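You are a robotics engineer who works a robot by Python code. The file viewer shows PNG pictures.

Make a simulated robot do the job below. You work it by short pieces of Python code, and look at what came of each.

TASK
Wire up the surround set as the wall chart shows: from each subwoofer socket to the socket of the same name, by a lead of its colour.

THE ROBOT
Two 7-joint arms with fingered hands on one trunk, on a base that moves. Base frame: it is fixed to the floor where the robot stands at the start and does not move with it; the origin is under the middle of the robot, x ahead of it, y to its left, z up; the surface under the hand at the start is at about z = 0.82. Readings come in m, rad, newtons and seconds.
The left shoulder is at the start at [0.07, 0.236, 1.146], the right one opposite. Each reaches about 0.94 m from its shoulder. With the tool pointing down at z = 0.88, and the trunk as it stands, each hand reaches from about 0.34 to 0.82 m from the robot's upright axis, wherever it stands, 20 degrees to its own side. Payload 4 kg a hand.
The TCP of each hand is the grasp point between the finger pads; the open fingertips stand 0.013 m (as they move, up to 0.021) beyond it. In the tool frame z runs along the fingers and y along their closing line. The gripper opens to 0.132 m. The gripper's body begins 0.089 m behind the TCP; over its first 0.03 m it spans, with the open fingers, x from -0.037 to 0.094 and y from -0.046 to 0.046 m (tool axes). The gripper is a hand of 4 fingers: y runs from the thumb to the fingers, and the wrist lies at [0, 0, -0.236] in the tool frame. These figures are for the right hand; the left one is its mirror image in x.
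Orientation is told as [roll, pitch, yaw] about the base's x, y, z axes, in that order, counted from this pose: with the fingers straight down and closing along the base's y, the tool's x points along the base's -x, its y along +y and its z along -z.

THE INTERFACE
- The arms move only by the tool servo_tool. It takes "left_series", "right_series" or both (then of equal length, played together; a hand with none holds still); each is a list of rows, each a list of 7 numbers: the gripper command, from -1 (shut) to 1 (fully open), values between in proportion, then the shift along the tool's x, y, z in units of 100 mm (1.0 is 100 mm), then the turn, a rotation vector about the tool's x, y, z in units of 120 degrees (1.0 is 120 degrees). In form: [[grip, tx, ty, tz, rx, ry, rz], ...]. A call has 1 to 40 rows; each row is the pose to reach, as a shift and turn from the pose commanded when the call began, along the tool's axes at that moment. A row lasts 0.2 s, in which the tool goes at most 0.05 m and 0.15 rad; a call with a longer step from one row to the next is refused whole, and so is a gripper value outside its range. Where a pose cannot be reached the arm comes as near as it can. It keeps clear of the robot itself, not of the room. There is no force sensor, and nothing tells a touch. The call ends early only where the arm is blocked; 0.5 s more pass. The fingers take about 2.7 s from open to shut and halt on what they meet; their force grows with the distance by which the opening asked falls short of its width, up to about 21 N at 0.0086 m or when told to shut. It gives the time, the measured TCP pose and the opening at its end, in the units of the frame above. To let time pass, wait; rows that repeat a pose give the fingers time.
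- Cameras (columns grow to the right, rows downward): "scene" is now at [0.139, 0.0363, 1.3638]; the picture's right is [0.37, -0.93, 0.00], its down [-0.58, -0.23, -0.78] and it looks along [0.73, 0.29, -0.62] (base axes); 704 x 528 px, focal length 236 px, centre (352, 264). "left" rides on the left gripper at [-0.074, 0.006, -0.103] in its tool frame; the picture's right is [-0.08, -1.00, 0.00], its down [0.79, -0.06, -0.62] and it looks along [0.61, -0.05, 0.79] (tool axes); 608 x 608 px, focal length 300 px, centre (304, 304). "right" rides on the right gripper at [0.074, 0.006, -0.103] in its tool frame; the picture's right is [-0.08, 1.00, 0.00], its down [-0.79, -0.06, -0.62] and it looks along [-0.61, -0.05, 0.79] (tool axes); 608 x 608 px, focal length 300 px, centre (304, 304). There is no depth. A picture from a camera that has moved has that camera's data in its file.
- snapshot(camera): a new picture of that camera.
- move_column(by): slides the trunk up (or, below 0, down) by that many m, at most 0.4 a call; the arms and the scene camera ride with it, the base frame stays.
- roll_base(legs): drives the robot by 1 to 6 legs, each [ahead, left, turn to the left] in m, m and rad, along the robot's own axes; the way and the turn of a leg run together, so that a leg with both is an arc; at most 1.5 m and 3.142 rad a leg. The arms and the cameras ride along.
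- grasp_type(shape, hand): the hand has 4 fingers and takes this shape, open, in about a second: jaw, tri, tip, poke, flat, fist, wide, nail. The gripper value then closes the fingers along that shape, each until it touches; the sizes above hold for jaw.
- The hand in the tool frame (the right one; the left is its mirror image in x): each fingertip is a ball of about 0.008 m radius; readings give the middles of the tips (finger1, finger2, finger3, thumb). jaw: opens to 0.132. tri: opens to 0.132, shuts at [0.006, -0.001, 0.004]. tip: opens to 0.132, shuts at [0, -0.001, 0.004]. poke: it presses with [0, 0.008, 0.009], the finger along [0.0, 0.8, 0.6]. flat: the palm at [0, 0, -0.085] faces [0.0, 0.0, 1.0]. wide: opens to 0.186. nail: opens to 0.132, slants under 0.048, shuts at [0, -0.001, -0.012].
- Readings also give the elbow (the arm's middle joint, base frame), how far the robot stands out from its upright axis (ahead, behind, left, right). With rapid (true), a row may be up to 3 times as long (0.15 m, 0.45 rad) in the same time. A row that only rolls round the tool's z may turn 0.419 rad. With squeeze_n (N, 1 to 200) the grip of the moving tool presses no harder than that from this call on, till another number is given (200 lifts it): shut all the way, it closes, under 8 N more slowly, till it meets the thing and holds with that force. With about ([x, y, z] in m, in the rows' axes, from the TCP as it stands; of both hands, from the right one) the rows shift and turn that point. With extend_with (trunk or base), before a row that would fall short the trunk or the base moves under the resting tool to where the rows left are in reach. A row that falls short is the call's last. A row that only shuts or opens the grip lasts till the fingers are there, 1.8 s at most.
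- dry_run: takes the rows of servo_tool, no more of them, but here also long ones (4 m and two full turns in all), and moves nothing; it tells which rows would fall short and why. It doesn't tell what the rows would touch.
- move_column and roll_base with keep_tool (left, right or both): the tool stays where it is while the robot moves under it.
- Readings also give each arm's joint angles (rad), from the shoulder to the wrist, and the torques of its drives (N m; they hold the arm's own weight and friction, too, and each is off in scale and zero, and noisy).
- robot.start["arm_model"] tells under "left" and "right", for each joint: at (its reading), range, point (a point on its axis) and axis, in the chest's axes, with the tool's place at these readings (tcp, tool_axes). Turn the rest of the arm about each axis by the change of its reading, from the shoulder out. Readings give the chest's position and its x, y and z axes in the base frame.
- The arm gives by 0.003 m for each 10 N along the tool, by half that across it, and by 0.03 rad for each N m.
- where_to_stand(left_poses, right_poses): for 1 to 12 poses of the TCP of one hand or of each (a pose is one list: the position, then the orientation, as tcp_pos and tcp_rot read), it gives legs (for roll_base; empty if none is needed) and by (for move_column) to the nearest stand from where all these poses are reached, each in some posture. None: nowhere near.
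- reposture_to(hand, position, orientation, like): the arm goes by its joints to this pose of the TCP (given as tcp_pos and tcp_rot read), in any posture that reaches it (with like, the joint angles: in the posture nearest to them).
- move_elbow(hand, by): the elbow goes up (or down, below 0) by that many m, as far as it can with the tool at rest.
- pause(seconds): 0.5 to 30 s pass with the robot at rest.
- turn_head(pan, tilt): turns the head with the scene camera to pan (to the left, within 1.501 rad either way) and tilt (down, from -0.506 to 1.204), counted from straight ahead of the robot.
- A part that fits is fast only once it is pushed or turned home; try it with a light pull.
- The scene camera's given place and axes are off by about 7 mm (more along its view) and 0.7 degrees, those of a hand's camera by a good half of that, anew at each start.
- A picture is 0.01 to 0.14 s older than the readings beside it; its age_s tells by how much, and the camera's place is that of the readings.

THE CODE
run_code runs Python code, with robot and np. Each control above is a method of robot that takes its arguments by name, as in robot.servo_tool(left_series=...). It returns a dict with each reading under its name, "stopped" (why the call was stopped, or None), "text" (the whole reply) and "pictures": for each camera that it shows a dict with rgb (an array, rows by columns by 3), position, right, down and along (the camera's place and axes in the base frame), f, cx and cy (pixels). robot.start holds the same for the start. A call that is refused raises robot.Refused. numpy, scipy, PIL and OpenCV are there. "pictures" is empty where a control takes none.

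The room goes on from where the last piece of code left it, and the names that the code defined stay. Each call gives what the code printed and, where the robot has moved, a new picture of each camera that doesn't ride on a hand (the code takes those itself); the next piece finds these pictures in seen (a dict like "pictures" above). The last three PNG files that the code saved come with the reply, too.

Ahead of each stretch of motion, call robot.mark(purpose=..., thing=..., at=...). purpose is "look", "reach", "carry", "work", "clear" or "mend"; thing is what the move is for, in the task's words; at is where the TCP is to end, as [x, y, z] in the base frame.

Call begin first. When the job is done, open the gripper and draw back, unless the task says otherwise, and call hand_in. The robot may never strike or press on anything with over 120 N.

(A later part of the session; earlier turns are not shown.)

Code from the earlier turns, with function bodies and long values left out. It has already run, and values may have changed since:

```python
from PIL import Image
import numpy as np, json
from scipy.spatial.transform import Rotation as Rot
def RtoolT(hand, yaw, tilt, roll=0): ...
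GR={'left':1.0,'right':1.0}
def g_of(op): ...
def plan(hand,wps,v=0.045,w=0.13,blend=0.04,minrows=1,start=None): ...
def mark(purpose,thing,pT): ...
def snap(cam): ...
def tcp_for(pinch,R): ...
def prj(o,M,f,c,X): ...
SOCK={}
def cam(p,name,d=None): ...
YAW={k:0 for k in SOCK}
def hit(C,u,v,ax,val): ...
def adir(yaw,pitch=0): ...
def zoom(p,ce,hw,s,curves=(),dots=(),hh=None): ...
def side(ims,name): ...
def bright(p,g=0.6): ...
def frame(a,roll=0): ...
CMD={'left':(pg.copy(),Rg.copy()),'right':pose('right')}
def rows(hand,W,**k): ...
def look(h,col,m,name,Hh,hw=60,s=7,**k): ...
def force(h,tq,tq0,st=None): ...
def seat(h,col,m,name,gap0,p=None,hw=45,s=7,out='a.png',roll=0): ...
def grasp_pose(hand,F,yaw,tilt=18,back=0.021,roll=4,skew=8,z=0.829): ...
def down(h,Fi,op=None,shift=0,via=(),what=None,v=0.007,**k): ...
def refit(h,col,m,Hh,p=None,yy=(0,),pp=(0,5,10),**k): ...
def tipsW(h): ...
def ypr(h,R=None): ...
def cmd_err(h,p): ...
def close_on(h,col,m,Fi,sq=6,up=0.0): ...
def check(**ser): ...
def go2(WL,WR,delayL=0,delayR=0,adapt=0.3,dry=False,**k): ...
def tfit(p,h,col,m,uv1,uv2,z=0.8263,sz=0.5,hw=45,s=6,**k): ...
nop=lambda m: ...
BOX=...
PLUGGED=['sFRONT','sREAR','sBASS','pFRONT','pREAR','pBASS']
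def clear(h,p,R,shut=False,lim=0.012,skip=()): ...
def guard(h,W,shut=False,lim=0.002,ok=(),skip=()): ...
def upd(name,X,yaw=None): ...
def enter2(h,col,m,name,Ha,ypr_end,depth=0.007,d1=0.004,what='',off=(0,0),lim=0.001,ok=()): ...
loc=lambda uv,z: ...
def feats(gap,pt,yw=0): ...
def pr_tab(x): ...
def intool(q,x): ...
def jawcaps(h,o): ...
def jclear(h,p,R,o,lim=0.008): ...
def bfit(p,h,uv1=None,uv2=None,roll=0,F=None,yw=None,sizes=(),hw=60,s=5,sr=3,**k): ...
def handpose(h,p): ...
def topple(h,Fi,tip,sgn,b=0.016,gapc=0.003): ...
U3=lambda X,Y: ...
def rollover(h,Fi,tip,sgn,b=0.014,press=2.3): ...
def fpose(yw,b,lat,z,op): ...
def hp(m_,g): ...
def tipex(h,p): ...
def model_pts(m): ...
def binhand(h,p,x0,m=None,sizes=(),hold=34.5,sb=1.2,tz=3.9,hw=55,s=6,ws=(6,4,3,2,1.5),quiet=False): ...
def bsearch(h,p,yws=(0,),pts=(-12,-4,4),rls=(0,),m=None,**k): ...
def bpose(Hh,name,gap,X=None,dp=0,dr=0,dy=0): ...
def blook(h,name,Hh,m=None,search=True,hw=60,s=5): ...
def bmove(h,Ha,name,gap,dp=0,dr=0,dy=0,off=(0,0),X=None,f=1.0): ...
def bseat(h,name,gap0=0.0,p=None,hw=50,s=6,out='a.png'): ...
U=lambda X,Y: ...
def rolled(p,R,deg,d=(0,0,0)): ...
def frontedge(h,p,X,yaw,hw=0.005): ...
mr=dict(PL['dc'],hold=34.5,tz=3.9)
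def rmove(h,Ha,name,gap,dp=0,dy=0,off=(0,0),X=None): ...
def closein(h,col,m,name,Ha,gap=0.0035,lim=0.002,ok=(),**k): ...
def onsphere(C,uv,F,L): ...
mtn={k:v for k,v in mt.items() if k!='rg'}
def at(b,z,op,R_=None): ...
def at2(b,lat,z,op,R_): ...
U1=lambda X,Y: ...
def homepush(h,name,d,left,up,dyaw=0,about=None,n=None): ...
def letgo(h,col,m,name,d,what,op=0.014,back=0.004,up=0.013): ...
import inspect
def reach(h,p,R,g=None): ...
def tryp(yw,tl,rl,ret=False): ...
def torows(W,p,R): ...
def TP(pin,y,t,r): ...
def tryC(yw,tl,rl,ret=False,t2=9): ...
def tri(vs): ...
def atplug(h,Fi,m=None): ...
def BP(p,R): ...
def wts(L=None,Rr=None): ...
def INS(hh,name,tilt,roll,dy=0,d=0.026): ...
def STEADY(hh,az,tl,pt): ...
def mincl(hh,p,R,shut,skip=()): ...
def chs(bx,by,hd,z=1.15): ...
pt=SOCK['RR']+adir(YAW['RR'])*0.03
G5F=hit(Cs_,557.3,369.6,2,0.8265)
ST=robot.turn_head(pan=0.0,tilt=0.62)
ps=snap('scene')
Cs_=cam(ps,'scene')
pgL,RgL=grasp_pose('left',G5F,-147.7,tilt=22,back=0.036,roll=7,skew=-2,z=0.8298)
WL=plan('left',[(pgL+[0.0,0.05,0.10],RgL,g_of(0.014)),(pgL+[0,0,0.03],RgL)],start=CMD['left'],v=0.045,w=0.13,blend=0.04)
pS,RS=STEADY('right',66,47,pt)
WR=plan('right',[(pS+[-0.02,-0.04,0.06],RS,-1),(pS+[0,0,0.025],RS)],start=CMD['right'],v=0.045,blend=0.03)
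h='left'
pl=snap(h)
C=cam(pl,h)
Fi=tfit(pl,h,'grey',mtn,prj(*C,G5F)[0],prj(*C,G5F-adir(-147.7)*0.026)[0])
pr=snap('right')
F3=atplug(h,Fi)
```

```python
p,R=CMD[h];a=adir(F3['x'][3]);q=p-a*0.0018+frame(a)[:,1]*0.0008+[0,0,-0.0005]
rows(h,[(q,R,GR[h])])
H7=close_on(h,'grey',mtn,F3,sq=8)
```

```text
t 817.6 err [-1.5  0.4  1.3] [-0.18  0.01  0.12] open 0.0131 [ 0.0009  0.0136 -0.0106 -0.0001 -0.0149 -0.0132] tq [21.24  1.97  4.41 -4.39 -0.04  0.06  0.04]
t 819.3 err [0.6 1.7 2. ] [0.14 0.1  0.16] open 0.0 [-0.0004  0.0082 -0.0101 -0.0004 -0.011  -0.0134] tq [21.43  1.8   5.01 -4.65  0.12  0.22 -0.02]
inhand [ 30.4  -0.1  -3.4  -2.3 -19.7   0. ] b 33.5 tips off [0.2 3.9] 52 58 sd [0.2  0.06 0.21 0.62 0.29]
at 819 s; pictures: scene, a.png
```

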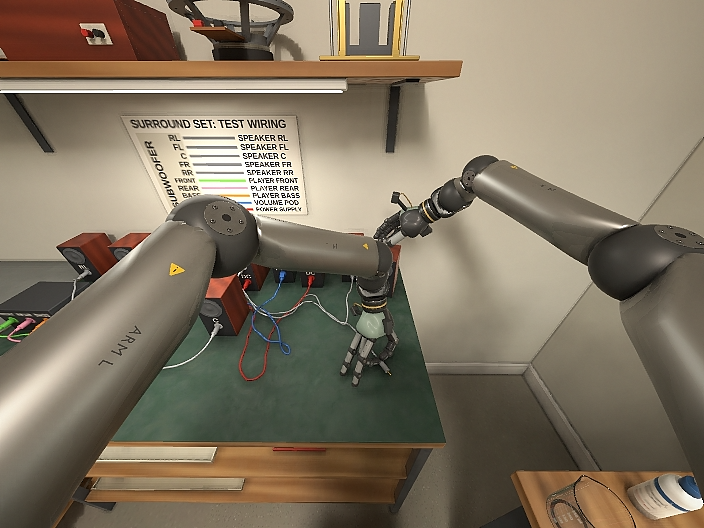

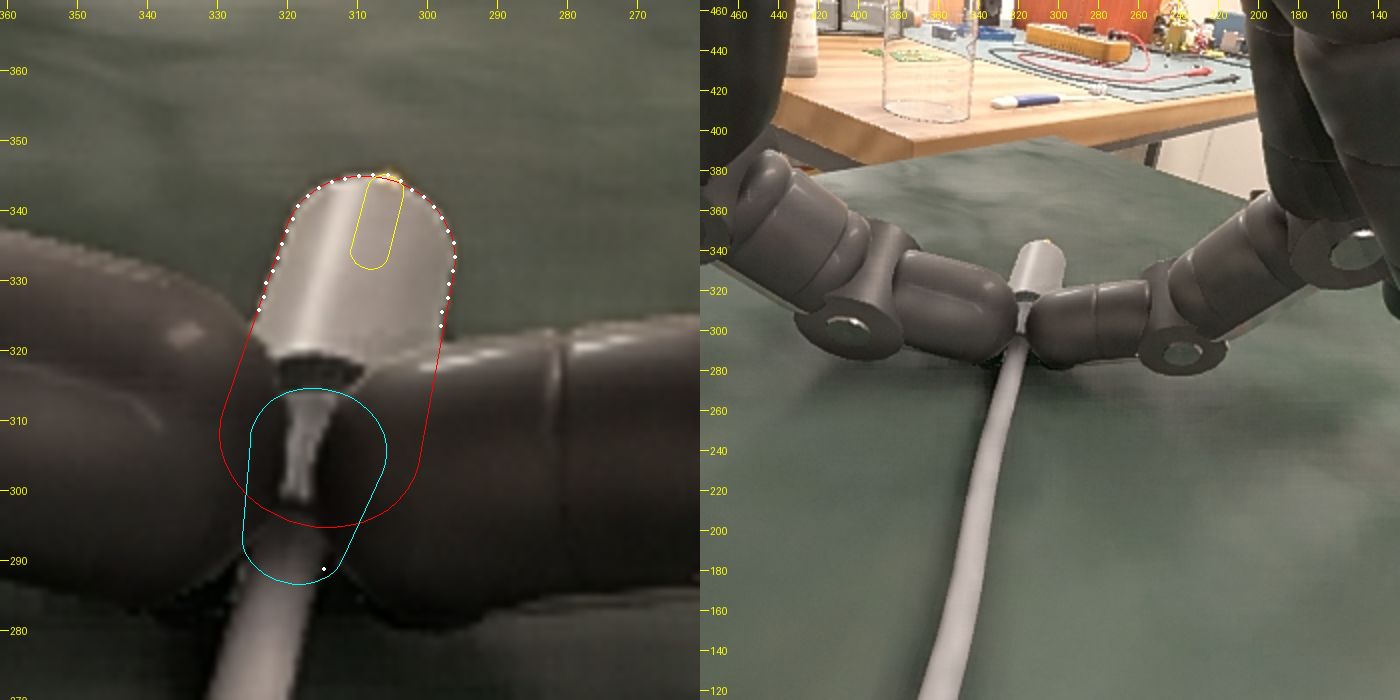

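```python
name='RR';p,R=CMD[h]
def TPL(pin,y,t,r): Rr=RtoolT('left',y,t,-r);return (tcp_for(pin,Rr),Rr,-1)
a=adir(YAW[name]);P1=SOCK[name]-a*0.057+[0,0,0.004]
wps=[(p+[0.003,0,0.03],R,-1),TPL((0.675,-0.285,0.878),-85,20,7),TPL(P1-a*0.035+[0,0,0.005],-22,18,8),TPL(P1,YAW[name]+3,17,8)]
WL=plan(h,wps,start=CMD[h],v=0.028,w=0.125,blend=0.025);guard(h,WL,True,0.003)
pR,RR=CMD['right'];g=GR['right'];dz=0.976-tipsW('right')[2][2]
WR=plan('right',[(pR+[0,0,dz+0.003],RR,g)],start=CMD['right'],v=0.008)+[(pR+[0,0,dz-d],RR,g) for d in (0.0,0.003,0.006,0.009)]
tqR=np.array(ST['right_joint torques']);print(len(WL),len(WR))
mark('carry','grey lead to speaker RR',WL[-1][0])
go2(WL,WR,delayR=max(0,len(WL)-len(WR)-2),adapt=0,squeeze_n=200);print(force('right',ST['right_joint torques'],tqR),tipsW('right')[2])
Ha=look(h,'grey',mtn,name,refit(h,'grey',mtn,H7,pp=(0,6,12,18)),ws=(3,2,1.5))
zoom(bright(Ha['pic'],0.8),(304,304),300,2).save('b.png')
```

```text
22 9
left t 825.0 p [ 0.7816 -0.279   0.859 ] open 0.0 q [ 1.67 -0.05 -1.78  0.93 -1.14  0.1   0.8 ] elb [ 0.5  -0.01  1.18] stopped None
  err [0.5 0.4 0.4] [ 0.03 -0.37 -0.  ] tq [24.24  0.02  6.78 -2.45  0.78 -0.05  0.02]
right t 825.0 p [ 0.8646 -0.2853  0.9953] open 0.0002 q [ 1.7   0.49 -1.61  0.97 -0.92  0.53  2.4 ] elb [ 0.48 -0.56  1.19] stopped None
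  err [ 0.8  0.5 11.8] [ 0.15 -0.68  0.02] tq [12.37  0.25  0.17 -0.61 -2.31 -0.63  0.09]
[ -1.2   0.9 -17.3] [ 0.8602 -0.3009  0.9795]
inhand [ 31.7  -0.8  -1.8  -3.5 -14.6   0.1] b 34.0 tips off [0.3 3.9] 68 68 sd [0.21 0.05 0.22 0.41 0.32]
inhand [ 31.7  -0.8  -1.8  -3.5 -14.6   0.1] b 34.0 tips off [0.3 3.9] 68 68 sd [0.21 0.05 0.22 0.41 0.32]
ring [ 0.834  -0.2908  0.865 ] share 0.75 | tip->hole by size [12.8  1.7 -2.5] by plane [12.7  1.7 -2.4] plug yaw/pitch [-0.1  3.3]
at 825 s; pictures: scene, a.png, b.png
```

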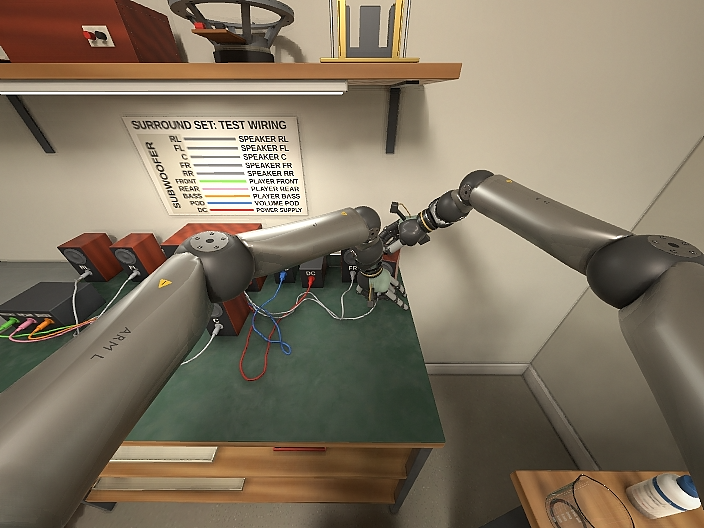

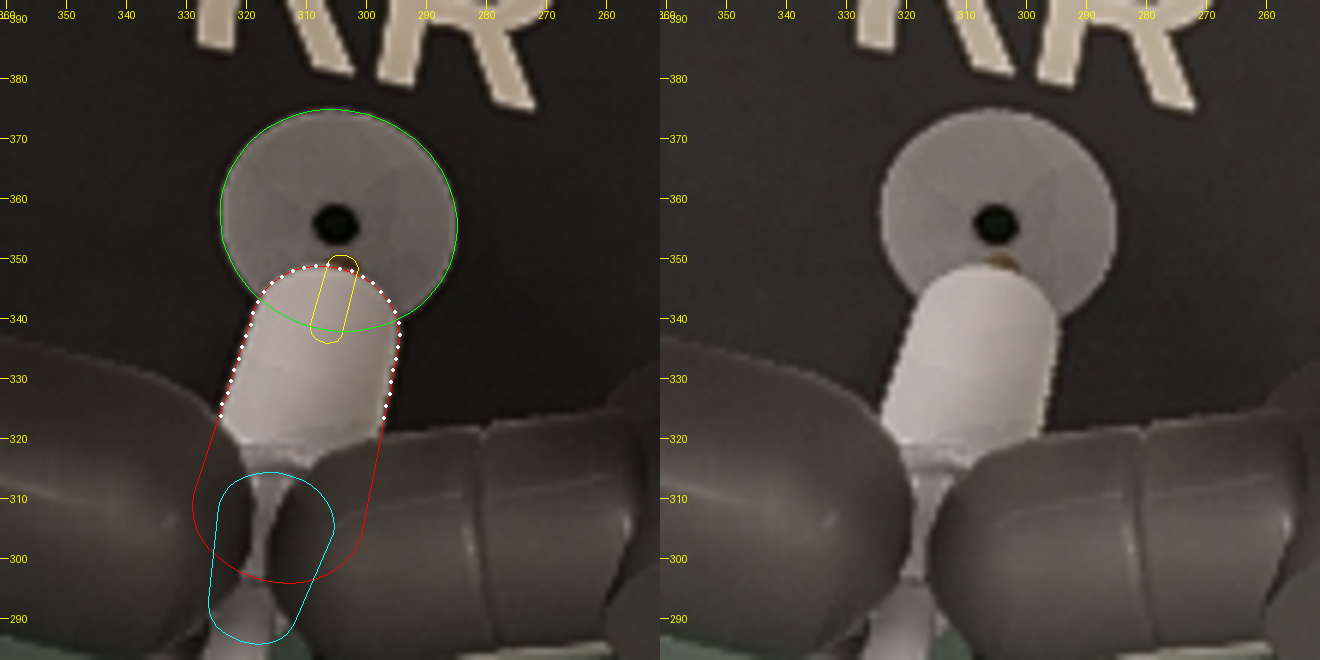

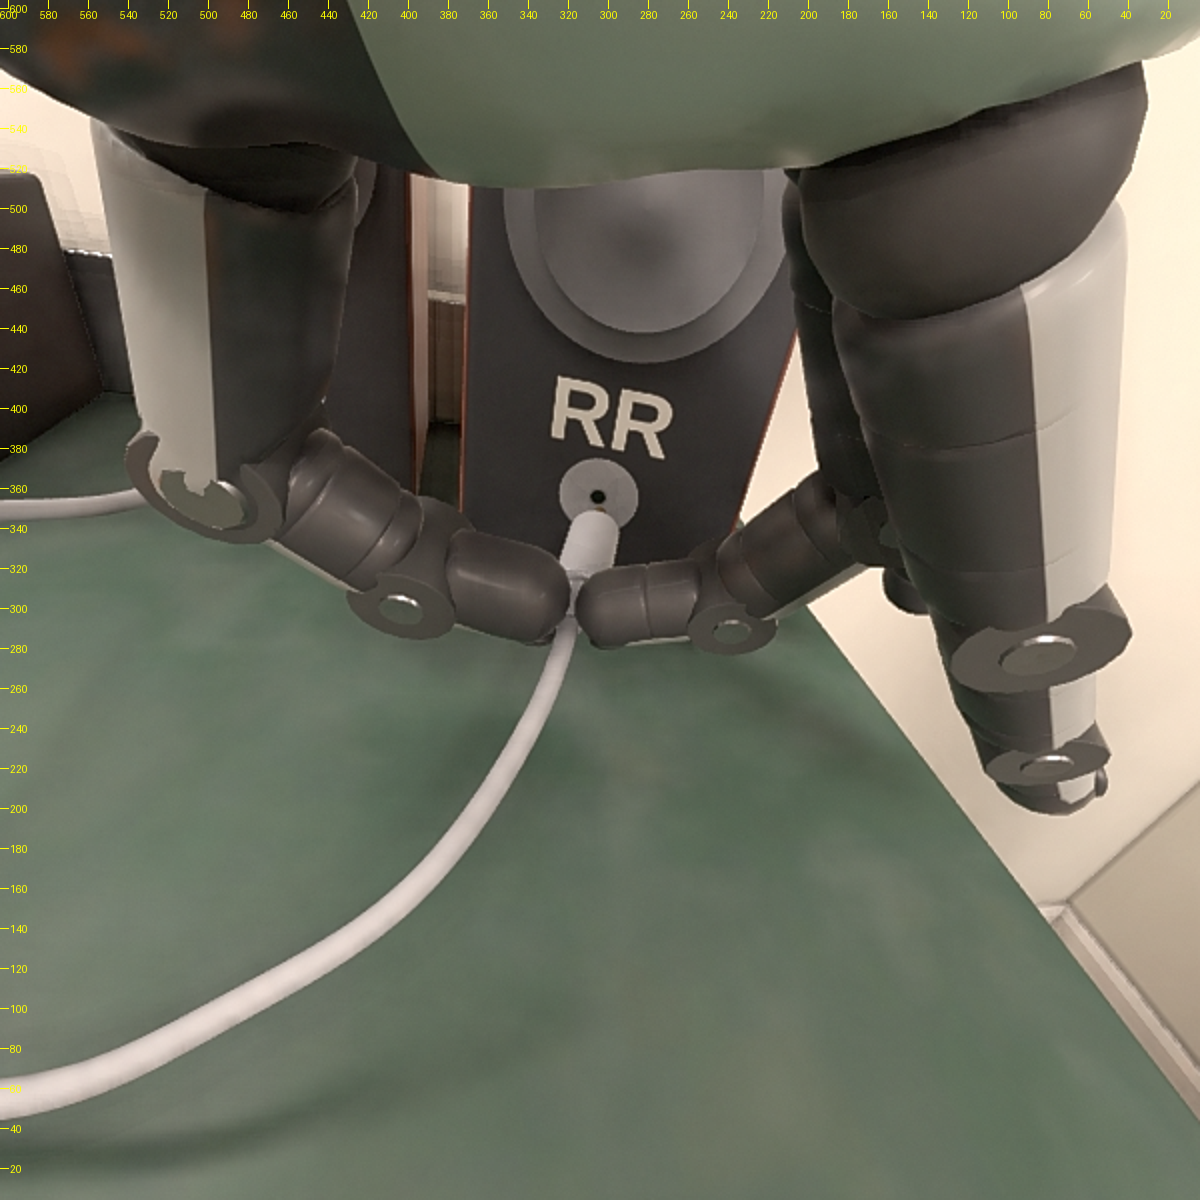

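```python
upd('RR',Ha['X'])
p1,R1=rmove(h,Ha,name,0.0035,dp=0,dy=0);print(ypr(h,R1),clear(h,p1+a*0.0145,R1,True,0.008))
WL=plan(h,[(p1,R1,-1)],start=CMD[h],v=0.006,w=0.05);guard(h,WL,True,0.002)
pR,RR=CMD['right'];WR=[(pR+[0,0,-0.001*i],RR,GR['right']) for i in (1.2,2.5)]
check(left_series=torows(WL+[(p1+a*0.024,R1,-1)],*CMD[h]))
go2(WL,WR,adapt=0);print(force('right',ST['right_joint torques'],tqR))
Hb=look(h,'grey',mtn,name,refit(h,'grey',mtn,Ha,pp=(-3,0,4)),ws=(3,2,1.5))
```

```text
[-13.7  13.7  -7.8] []
left t 826.3 p [ 0.7914 -0.2804  0.8603] open 0.0 q [ 1.68 -0.17 -1.83  0.69 -1.18  0.24  0.7 ] elb [ 0.5  -0.05  1.18] stopped None
  err [1.4 0.  1.7] [-0.13 -0.4  -0.23] tq [24.94  1.1   5.79 -2.34  0.71 -0.08  0.09]
right t 826.3 p [ 0.8646 -0.285   0.995 ] open 0.0002 q [ 1.7   0.49 -1.61  0.97 -0.91  0.53  2.4 ] elb [ 0.48 -0.56  1.19] stopped None
  err [ 0.9  0.8 14. ] [-0.02 -0.76  0.11] tq [ 9.45 -0.15 -1.31 -0.28 -2.96 -0.65  0.17]
[ -1.8   1.5 -20.6]
inhand [ 31.8  -0.8  -1.6  -3.6 -14.2   0.1] b 34.0 tips off [0.3 3.9] 66 68 sd [0.21 0.06 0.22 0.42 0.33]
inhand [ 31.8  -0.8  -1.6  -3.6 -14.2   0.1] b 34.0 tips off [0.3 3.9] 66 68 sd [0.21 0.06 0.22 0.42 0.33]
ring [ 0.8339 -0.2914  0.8649] share 0.74 | tip->hole by size [ 3.   0.8 -1.8] by plane [ 3.   0.8 -1.8] plug yaw/pitch [-0.2  0.3]
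at 826 s; pictures: scene, a.png
```

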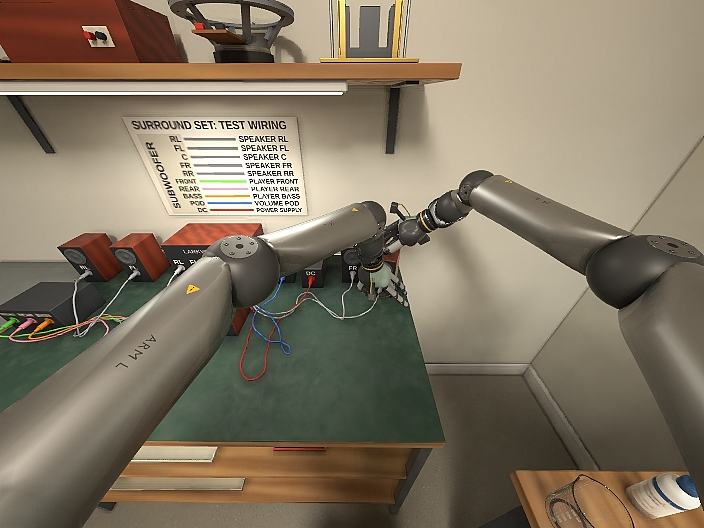

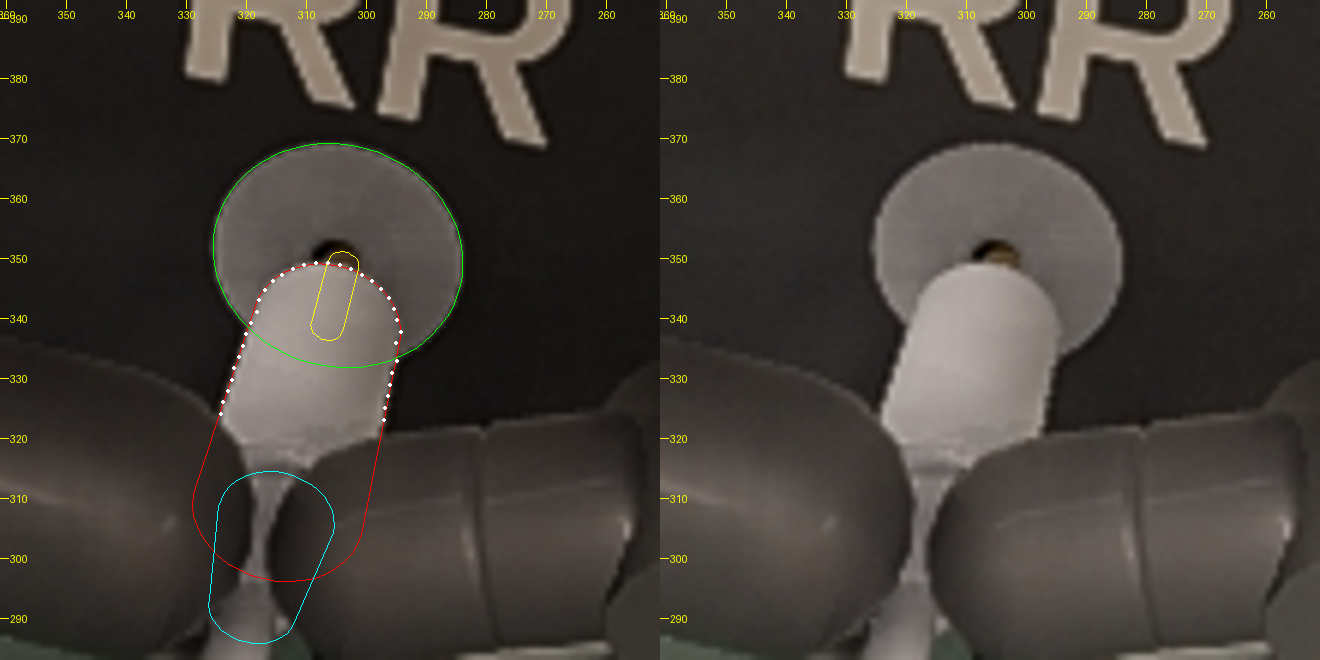

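```python
upd('RR',Hb['X']);y_=ypr(h,CMD[h][1])
Hc=enter2(h,'grey',mtn,name,Hb,tuple(y_),depth=0.0065,d1=0.0035,what='grey plug into speaker RR')
S_=seat(h,'grey',mtn,name,0.006,p=Hc['pic'],out='b.png');print(cmd_err(h,Hc['pic'])*1000)
```

```text
t 828.0 err [-2.3 -0.1 -0. ] [-0.12  0.22 -0.13] open 0.0 [-0.0001  0.008  -0.0089  0.0003 -0.0102 -0.0126] tq [28.06  1.91  4.7  -4.79  2.59 -0.92  0.06]
  force [ 6.9 -1.9  1.5]
inhand [ 32.8  -0.7   0.4  -3.1 -11.    0.2] b 34.2 tips off [0.  3.9] 63 65 sd [0.22 0.07 0.22 0.43 0.35]
inhand [ 32.8  -0.7   0.4  -3.2 -11.    0.2] b 34.2 tips off [0.  3.9] 64 66 sd [0.22 0.07 0.22 0.42 0.35]
ring [ 0.8332 -0.2908  0.8655] share 0.75 | tip->hole by size [-4.9 -0.   0. ] by plane [-4.   0.  -0.5] plug yaw/pitch [1.  2.6]
gap 7.2 mm yaw/pitch [1.4 0.3] 60 62 ring moved [-0.8  0.5  0.5] share 0.74 tips [-41.2  -0.3   2.3]
[ 2.9476 -0.5792 -0.1697]
at 828 s; pictures: scene, a.png, b.png
```

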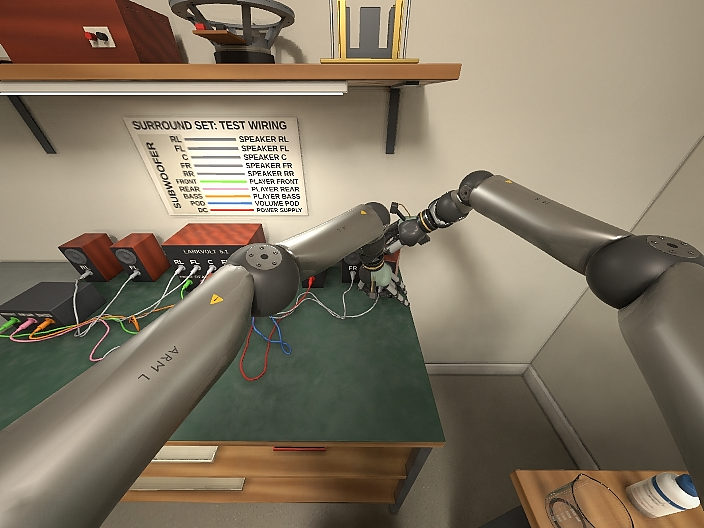

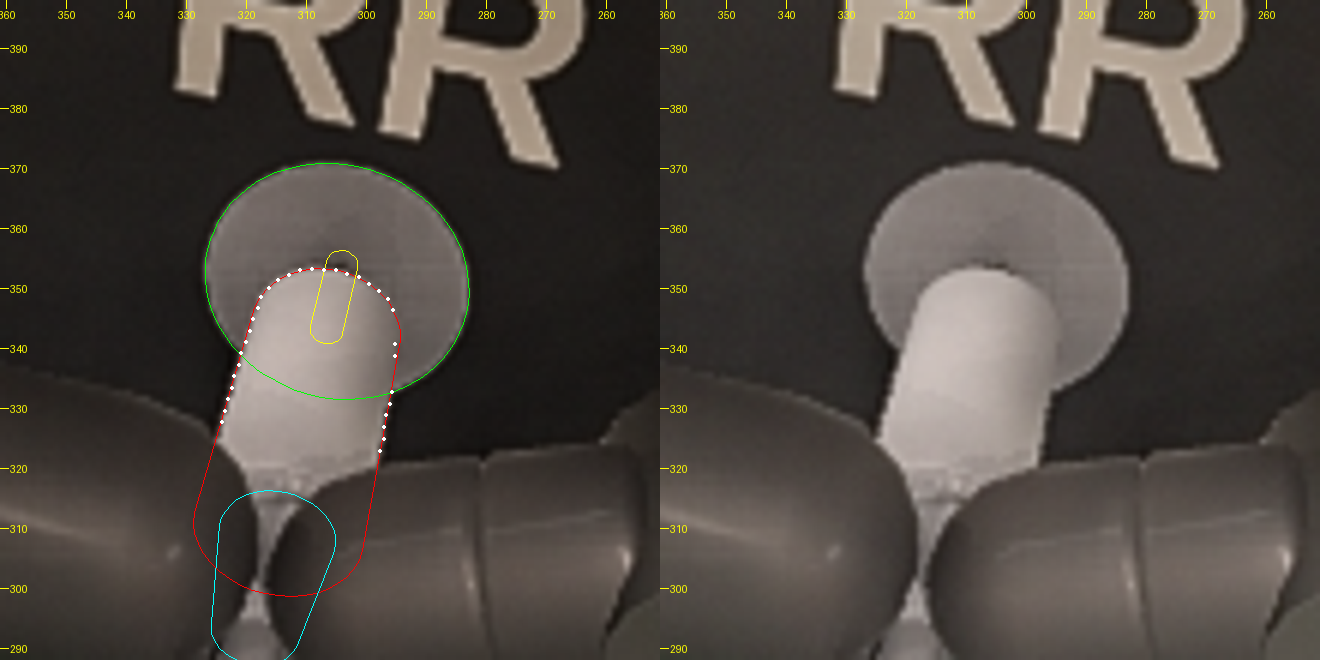

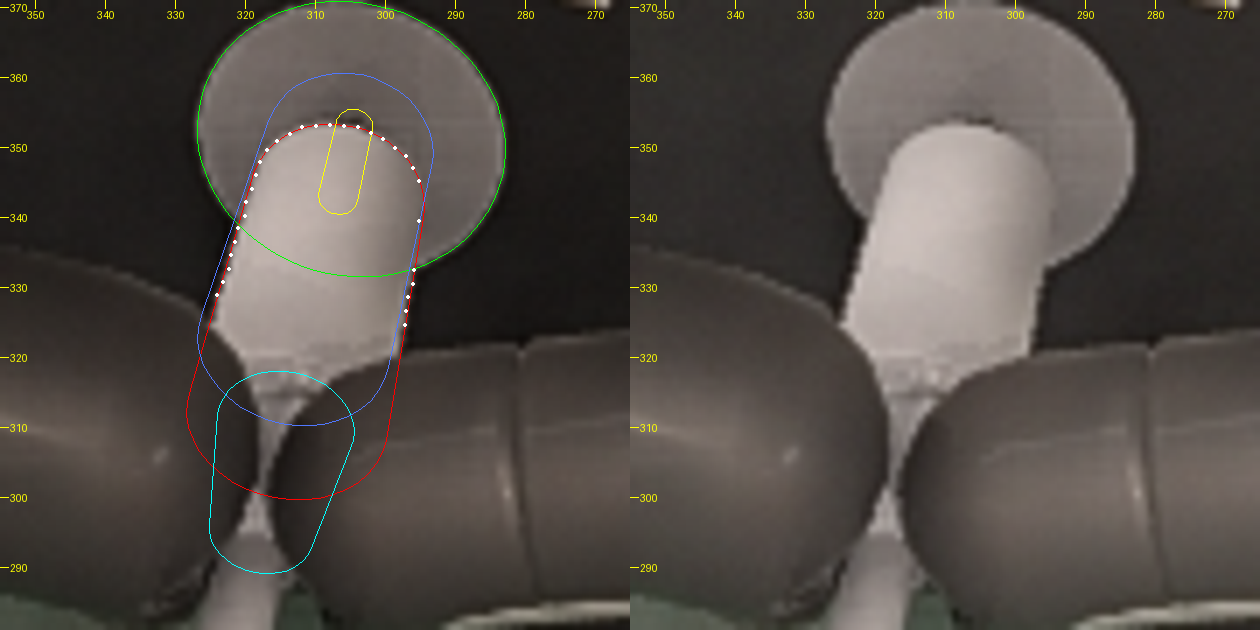

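```python
mark('work','grey plug into speaker RR',CMD[h][0]+a*0.012)
homepush(h,name,11.8,1.1,1.9)
S_=seat(h,'grey',mtn,name,0.001);print(cmd_err(h,S_['pic'])*1000,(S_['tips'].mean(0)-S_['X'])@frame(a)*1000,tipsW('right')[2],force('right',ST['right_joint torques'],tqR))
```

```text
t 829.8 err [-5.7  0.8 -0.6] [0.16 0.46 0.04] open 0.0 [-0.0001  0.008  -0.0089  0.0003 -0.0102 -0.0126] tq [29.87  2.64  3.5  -9.    5.1  -2.45  0.04]
  force [18.  -6.3  1.9]
gap -0.2 mm yaw/pitch [-0.   0.1] 49 55 ring moved [ 0.4  0.4 -0.7] share 0.74 tips [-33.2   0.9   3.9]
[ 6.6516 -1.7502  0.6526] [-33.6085   0.8895   4.1778] [ 0.862  -0.3015  0.9796] [ -2.2   3.4 -19.5]
at 830 s; pictures: scene, a.png
```

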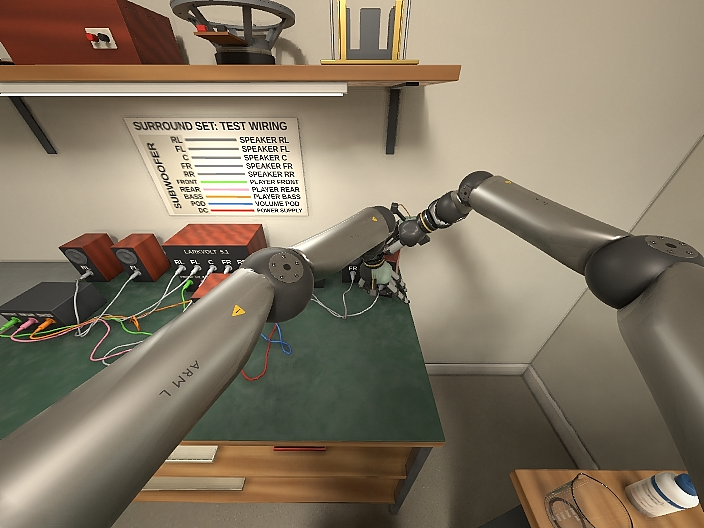

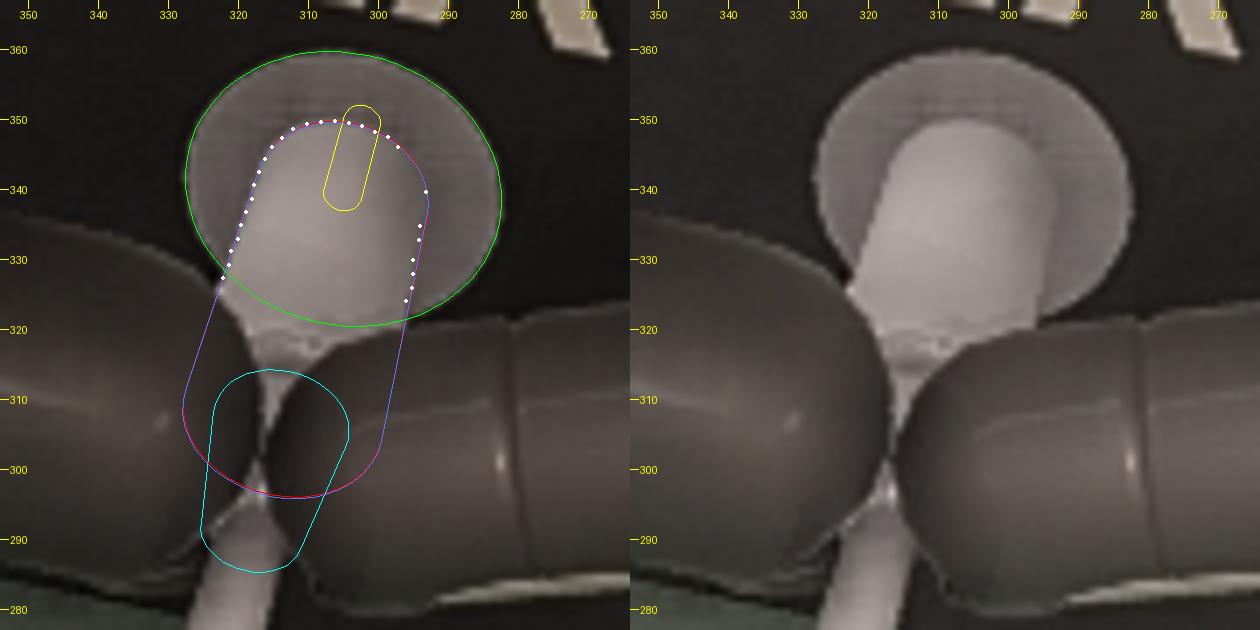

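```python
S2=letgo(h,'grey',mtn,name,(-8.2,-0.2,-0.5),'speaker RR')
```

```text
t 830.6 err [ 2.4 -0.7 -0.3] [-0.01 -0.09 -0.15] open 0.0 [-0.0001  0.008  -0.0089  0.0003 -0.0102 -0.0126] tq [25.71  1.17  4.5  -3.55 -0.02  0.19  0.09]
  pull [-2.8  2.5  3.1]
t 832.8 err [-0.7 -0.2 -0.3] [-0.12 -0.07 -0.17] open 0.0142 [ 0.      0.0159 -0.0107 -0.0003 -0.0166 -0.0131] tq [25.3   0.69  4.4  -3.99  0.47  0.07 -0.01]
gap 0.4 mm yaw/pitch [-1.1 -0.4] 99 106 ring moved [ 0.3 -0.2 -0.2] share 0.58 tips [-41.9   1.8  17.8]
at 833 s; pictures: scene, b.png
```

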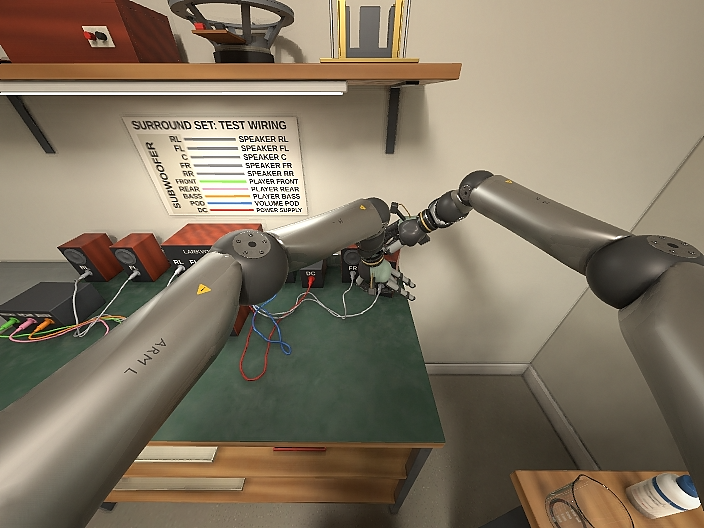

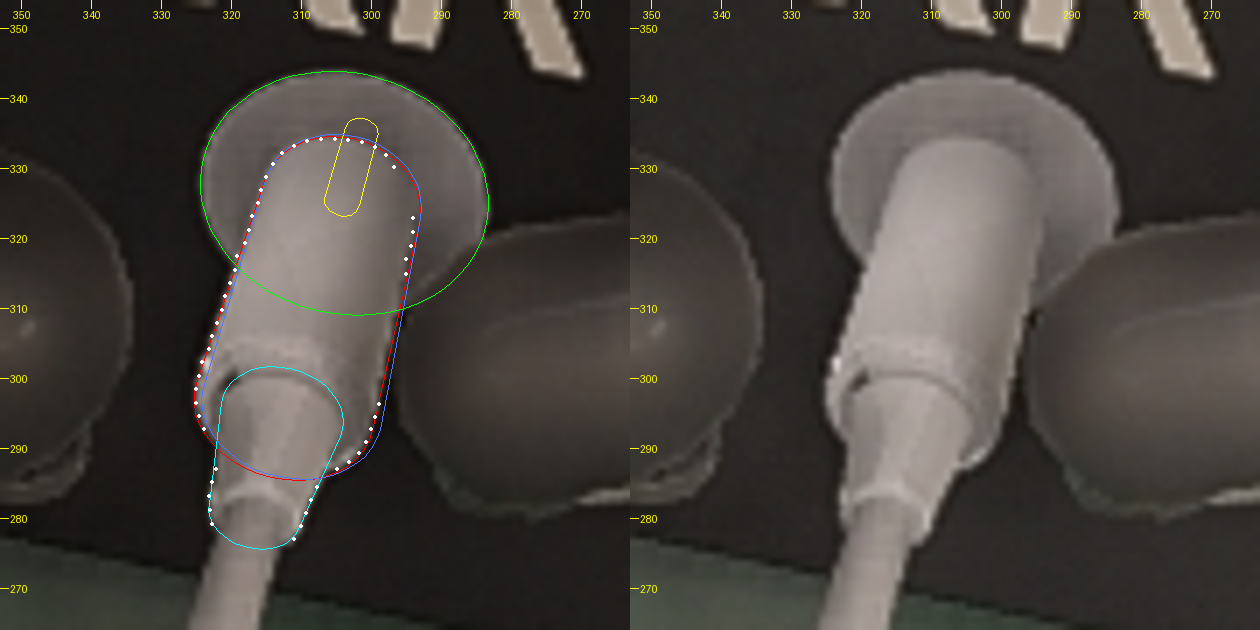

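```python
PLUGGED.append('RR')
pR,RR=CMD['right'];pL,RL_=CMD['left']
Rend=RtoolT('right',-35,5,0);Rm=Rot.from_rotvec(Rot.from_matrix(Rend@RR.T).as_rotvec()*0.3).as_matrix()@RR
WR=[(pR+[0,0,d],RR,-1) for d in (0.005,0.011,0.018)]
WR+=plan('right',[(pR+[0,-0.005,0.06],RR,-1),((0.78,-0.38,1.08),Rm,-0.2),((0.58,-0.42,1.07),Rend,1.0)],start=WR[-1][:2],v=0.045,w=0.13,blend=0.03)
WL=plan('left',[(pL-a*0.035+[0,0,0.03],RL_),((0.73,-0.16,0.97),RtoolT('left',15,10,-5)),((0.735,-0.035,0.975),RtoolT('left',48,8,-3),g_of(0.05))],start=CMD['left'],v=0.04,w=0.13,blend=0.03)
guard('left',WL,False,0.004);print(len(WL),len(WR),[jclear('right',w[0],w[1],(w[2]+1)*0.066,0.006) for w in WR[3:]])
mark('clear','plug in speaker RR',WL[-1][0]);go2(WL,WR)
pl=snap('left');Image.fromarray(bright(pl,0.8)['rgb']).rotate(180).resize((1216,1216),Image.BICUBIC).save('a.png')
pr=snap('right');Image.fromarray(bright(pr,0.8)['rgb']).rotate(180).resize((1216,1216),Image.BICUBIC).save('b.png')
```

```text
12 18 [{}, {}, {}, {}, {}, {}, {}, {}, {}, {}, {}, {}, {}, {}, {}]
left t 837.6 p [ 0.7348 -0.0342  0.9763] open 0.0497 q [ 2.14  0.3  -2.14  1.37 -1.29  0.45  1.85] elb [0.46 0.12 1.32] stopped None
  err [-0.2  0.8  1.3] [ 0.26 -0.01 -0.02] tq [22.65 -0.78  6.79 -4.96 -0.03 -0.18  0.03]
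right t 837.6 p [ 0.5803 -0.4197  1.0726] open 0.1009 q [ 2.6   0.59 -2.23  1.94 -1.32  0.66  1.77] elb [ 0.33 -0.6   1.4 ] stopped None
  err [0.3 0.3 2.6] [ 0.02 -0.27 -0.07] tq [14.36 -2.53  6.32 -6.98 -0.2  -0.2   0.04]
at 838 s; pictures: scene, a.png, b.png
```

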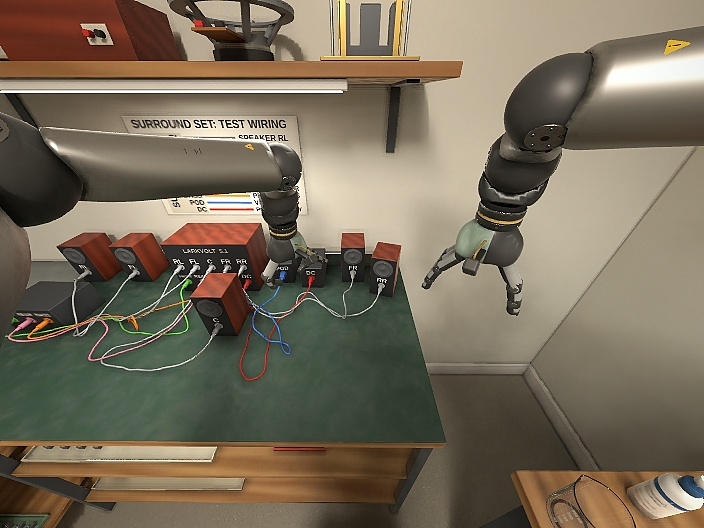

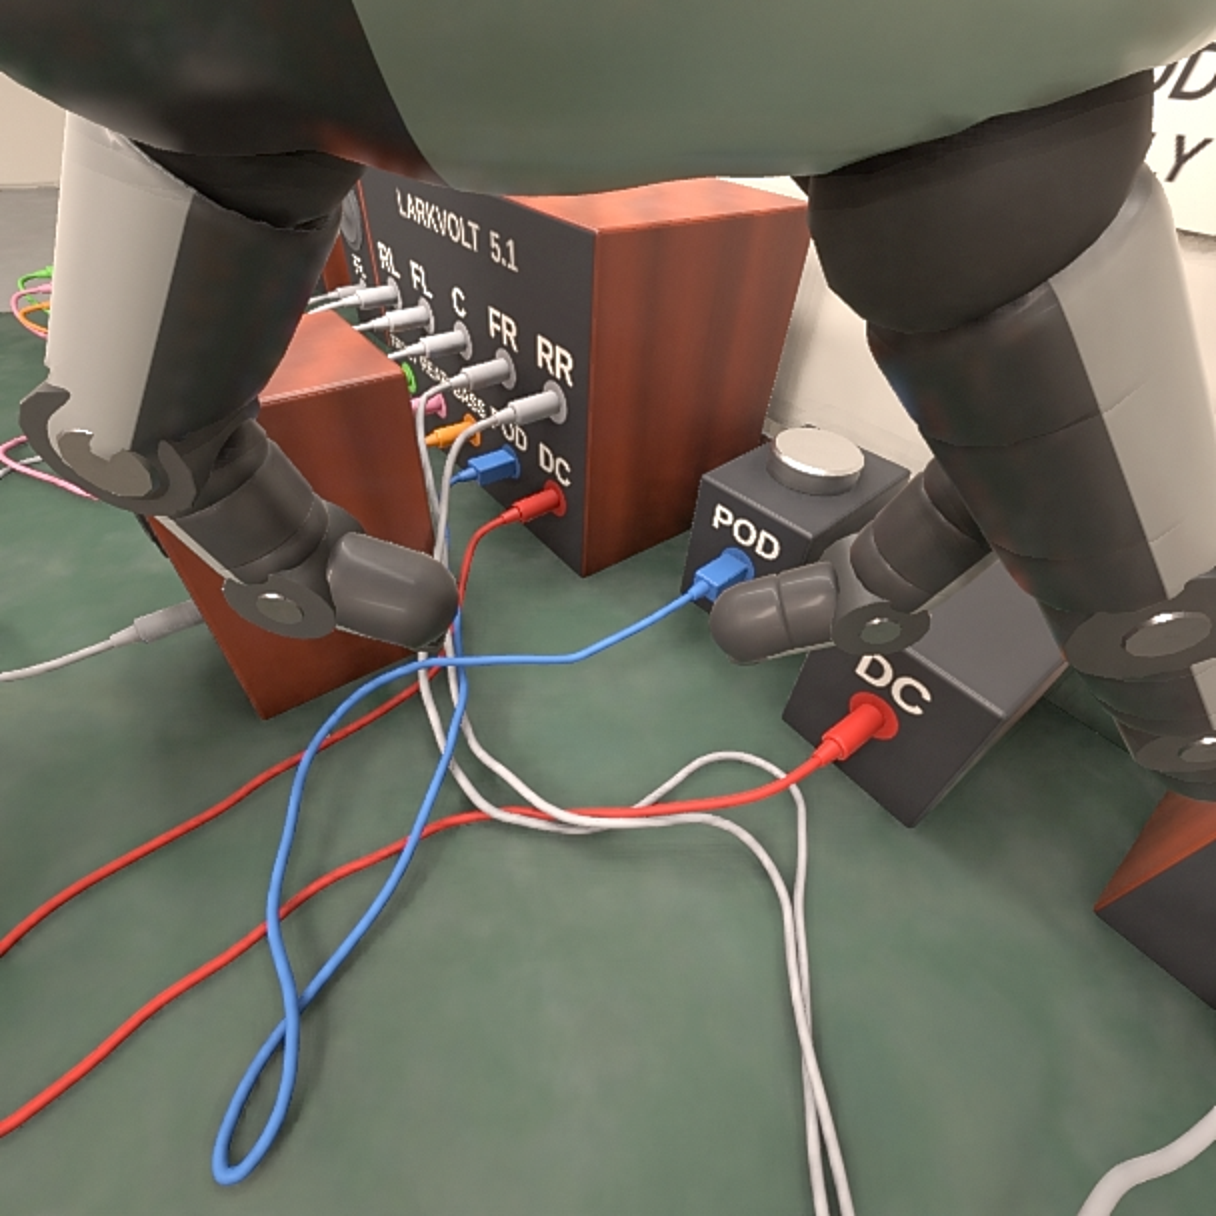

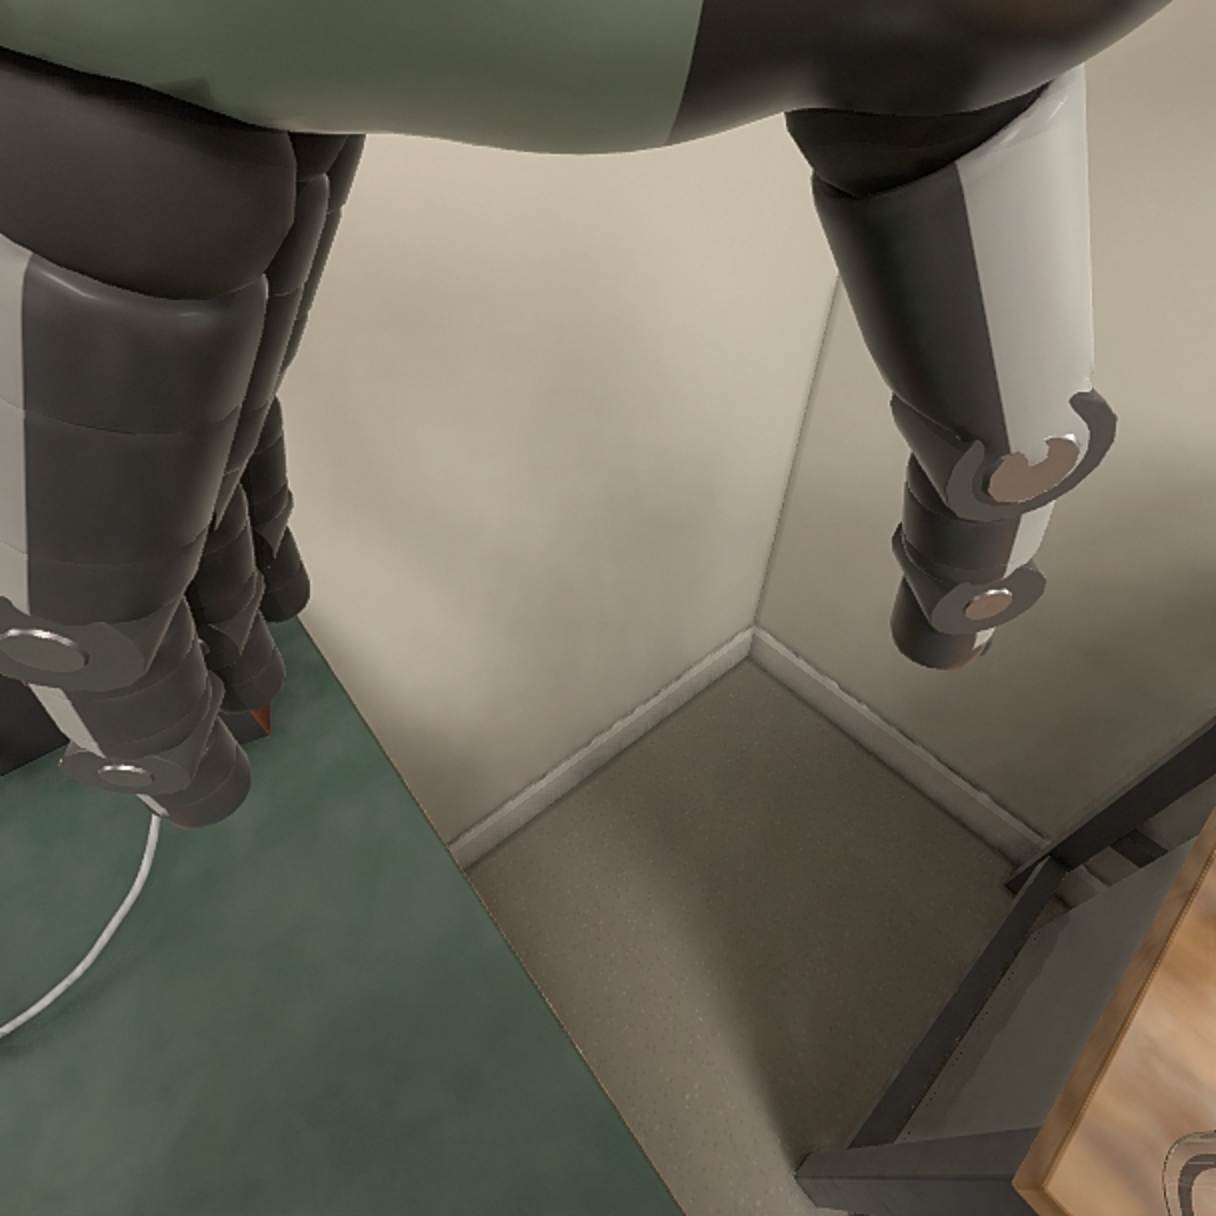

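```python
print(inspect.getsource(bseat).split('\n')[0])
h='left'
for nm,col,m in (('sRR','grey',mtn),('sFR','grey',mtn),('sC','grey',mtn),('sFL','grey',mtn),('sRL','grey',mtn),('sDC','red',mr),('DC','red',mr)):
    try: print(nm,end=' ');seat(h,col,m,nm,0.0,p=pl,out='x.png')
    except Exception as e: print('ERR',e)
zoom(bright(pl,0.8),(378,405),72,8).save('a.png')
side([zoom(bright(pl,0.8),(245,318),28,11),zoom(bright(pl,0.8),(178,246),28,11)],'b.png')
```

```text
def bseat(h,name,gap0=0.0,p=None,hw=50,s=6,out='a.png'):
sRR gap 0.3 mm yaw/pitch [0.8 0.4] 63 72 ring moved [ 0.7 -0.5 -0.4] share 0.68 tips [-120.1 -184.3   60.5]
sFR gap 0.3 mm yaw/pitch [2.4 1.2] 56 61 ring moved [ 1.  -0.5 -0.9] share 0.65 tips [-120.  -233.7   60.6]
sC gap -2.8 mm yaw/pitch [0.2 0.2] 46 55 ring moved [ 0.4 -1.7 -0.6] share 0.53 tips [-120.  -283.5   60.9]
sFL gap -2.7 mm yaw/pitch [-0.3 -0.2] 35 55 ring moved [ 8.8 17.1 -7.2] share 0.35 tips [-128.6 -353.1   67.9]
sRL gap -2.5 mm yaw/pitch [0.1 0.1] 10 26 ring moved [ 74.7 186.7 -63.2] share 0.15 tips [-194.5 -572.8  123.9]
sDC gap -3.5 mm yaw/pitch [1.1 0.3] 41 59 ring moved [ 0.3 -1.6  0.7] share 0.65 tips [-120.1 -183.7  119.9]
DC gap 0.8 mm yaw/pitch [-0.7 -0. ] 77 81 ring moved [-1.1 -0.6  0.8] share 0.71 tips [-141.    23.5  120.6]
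at 838 s; pictures: x.png, a.png, b.png
```

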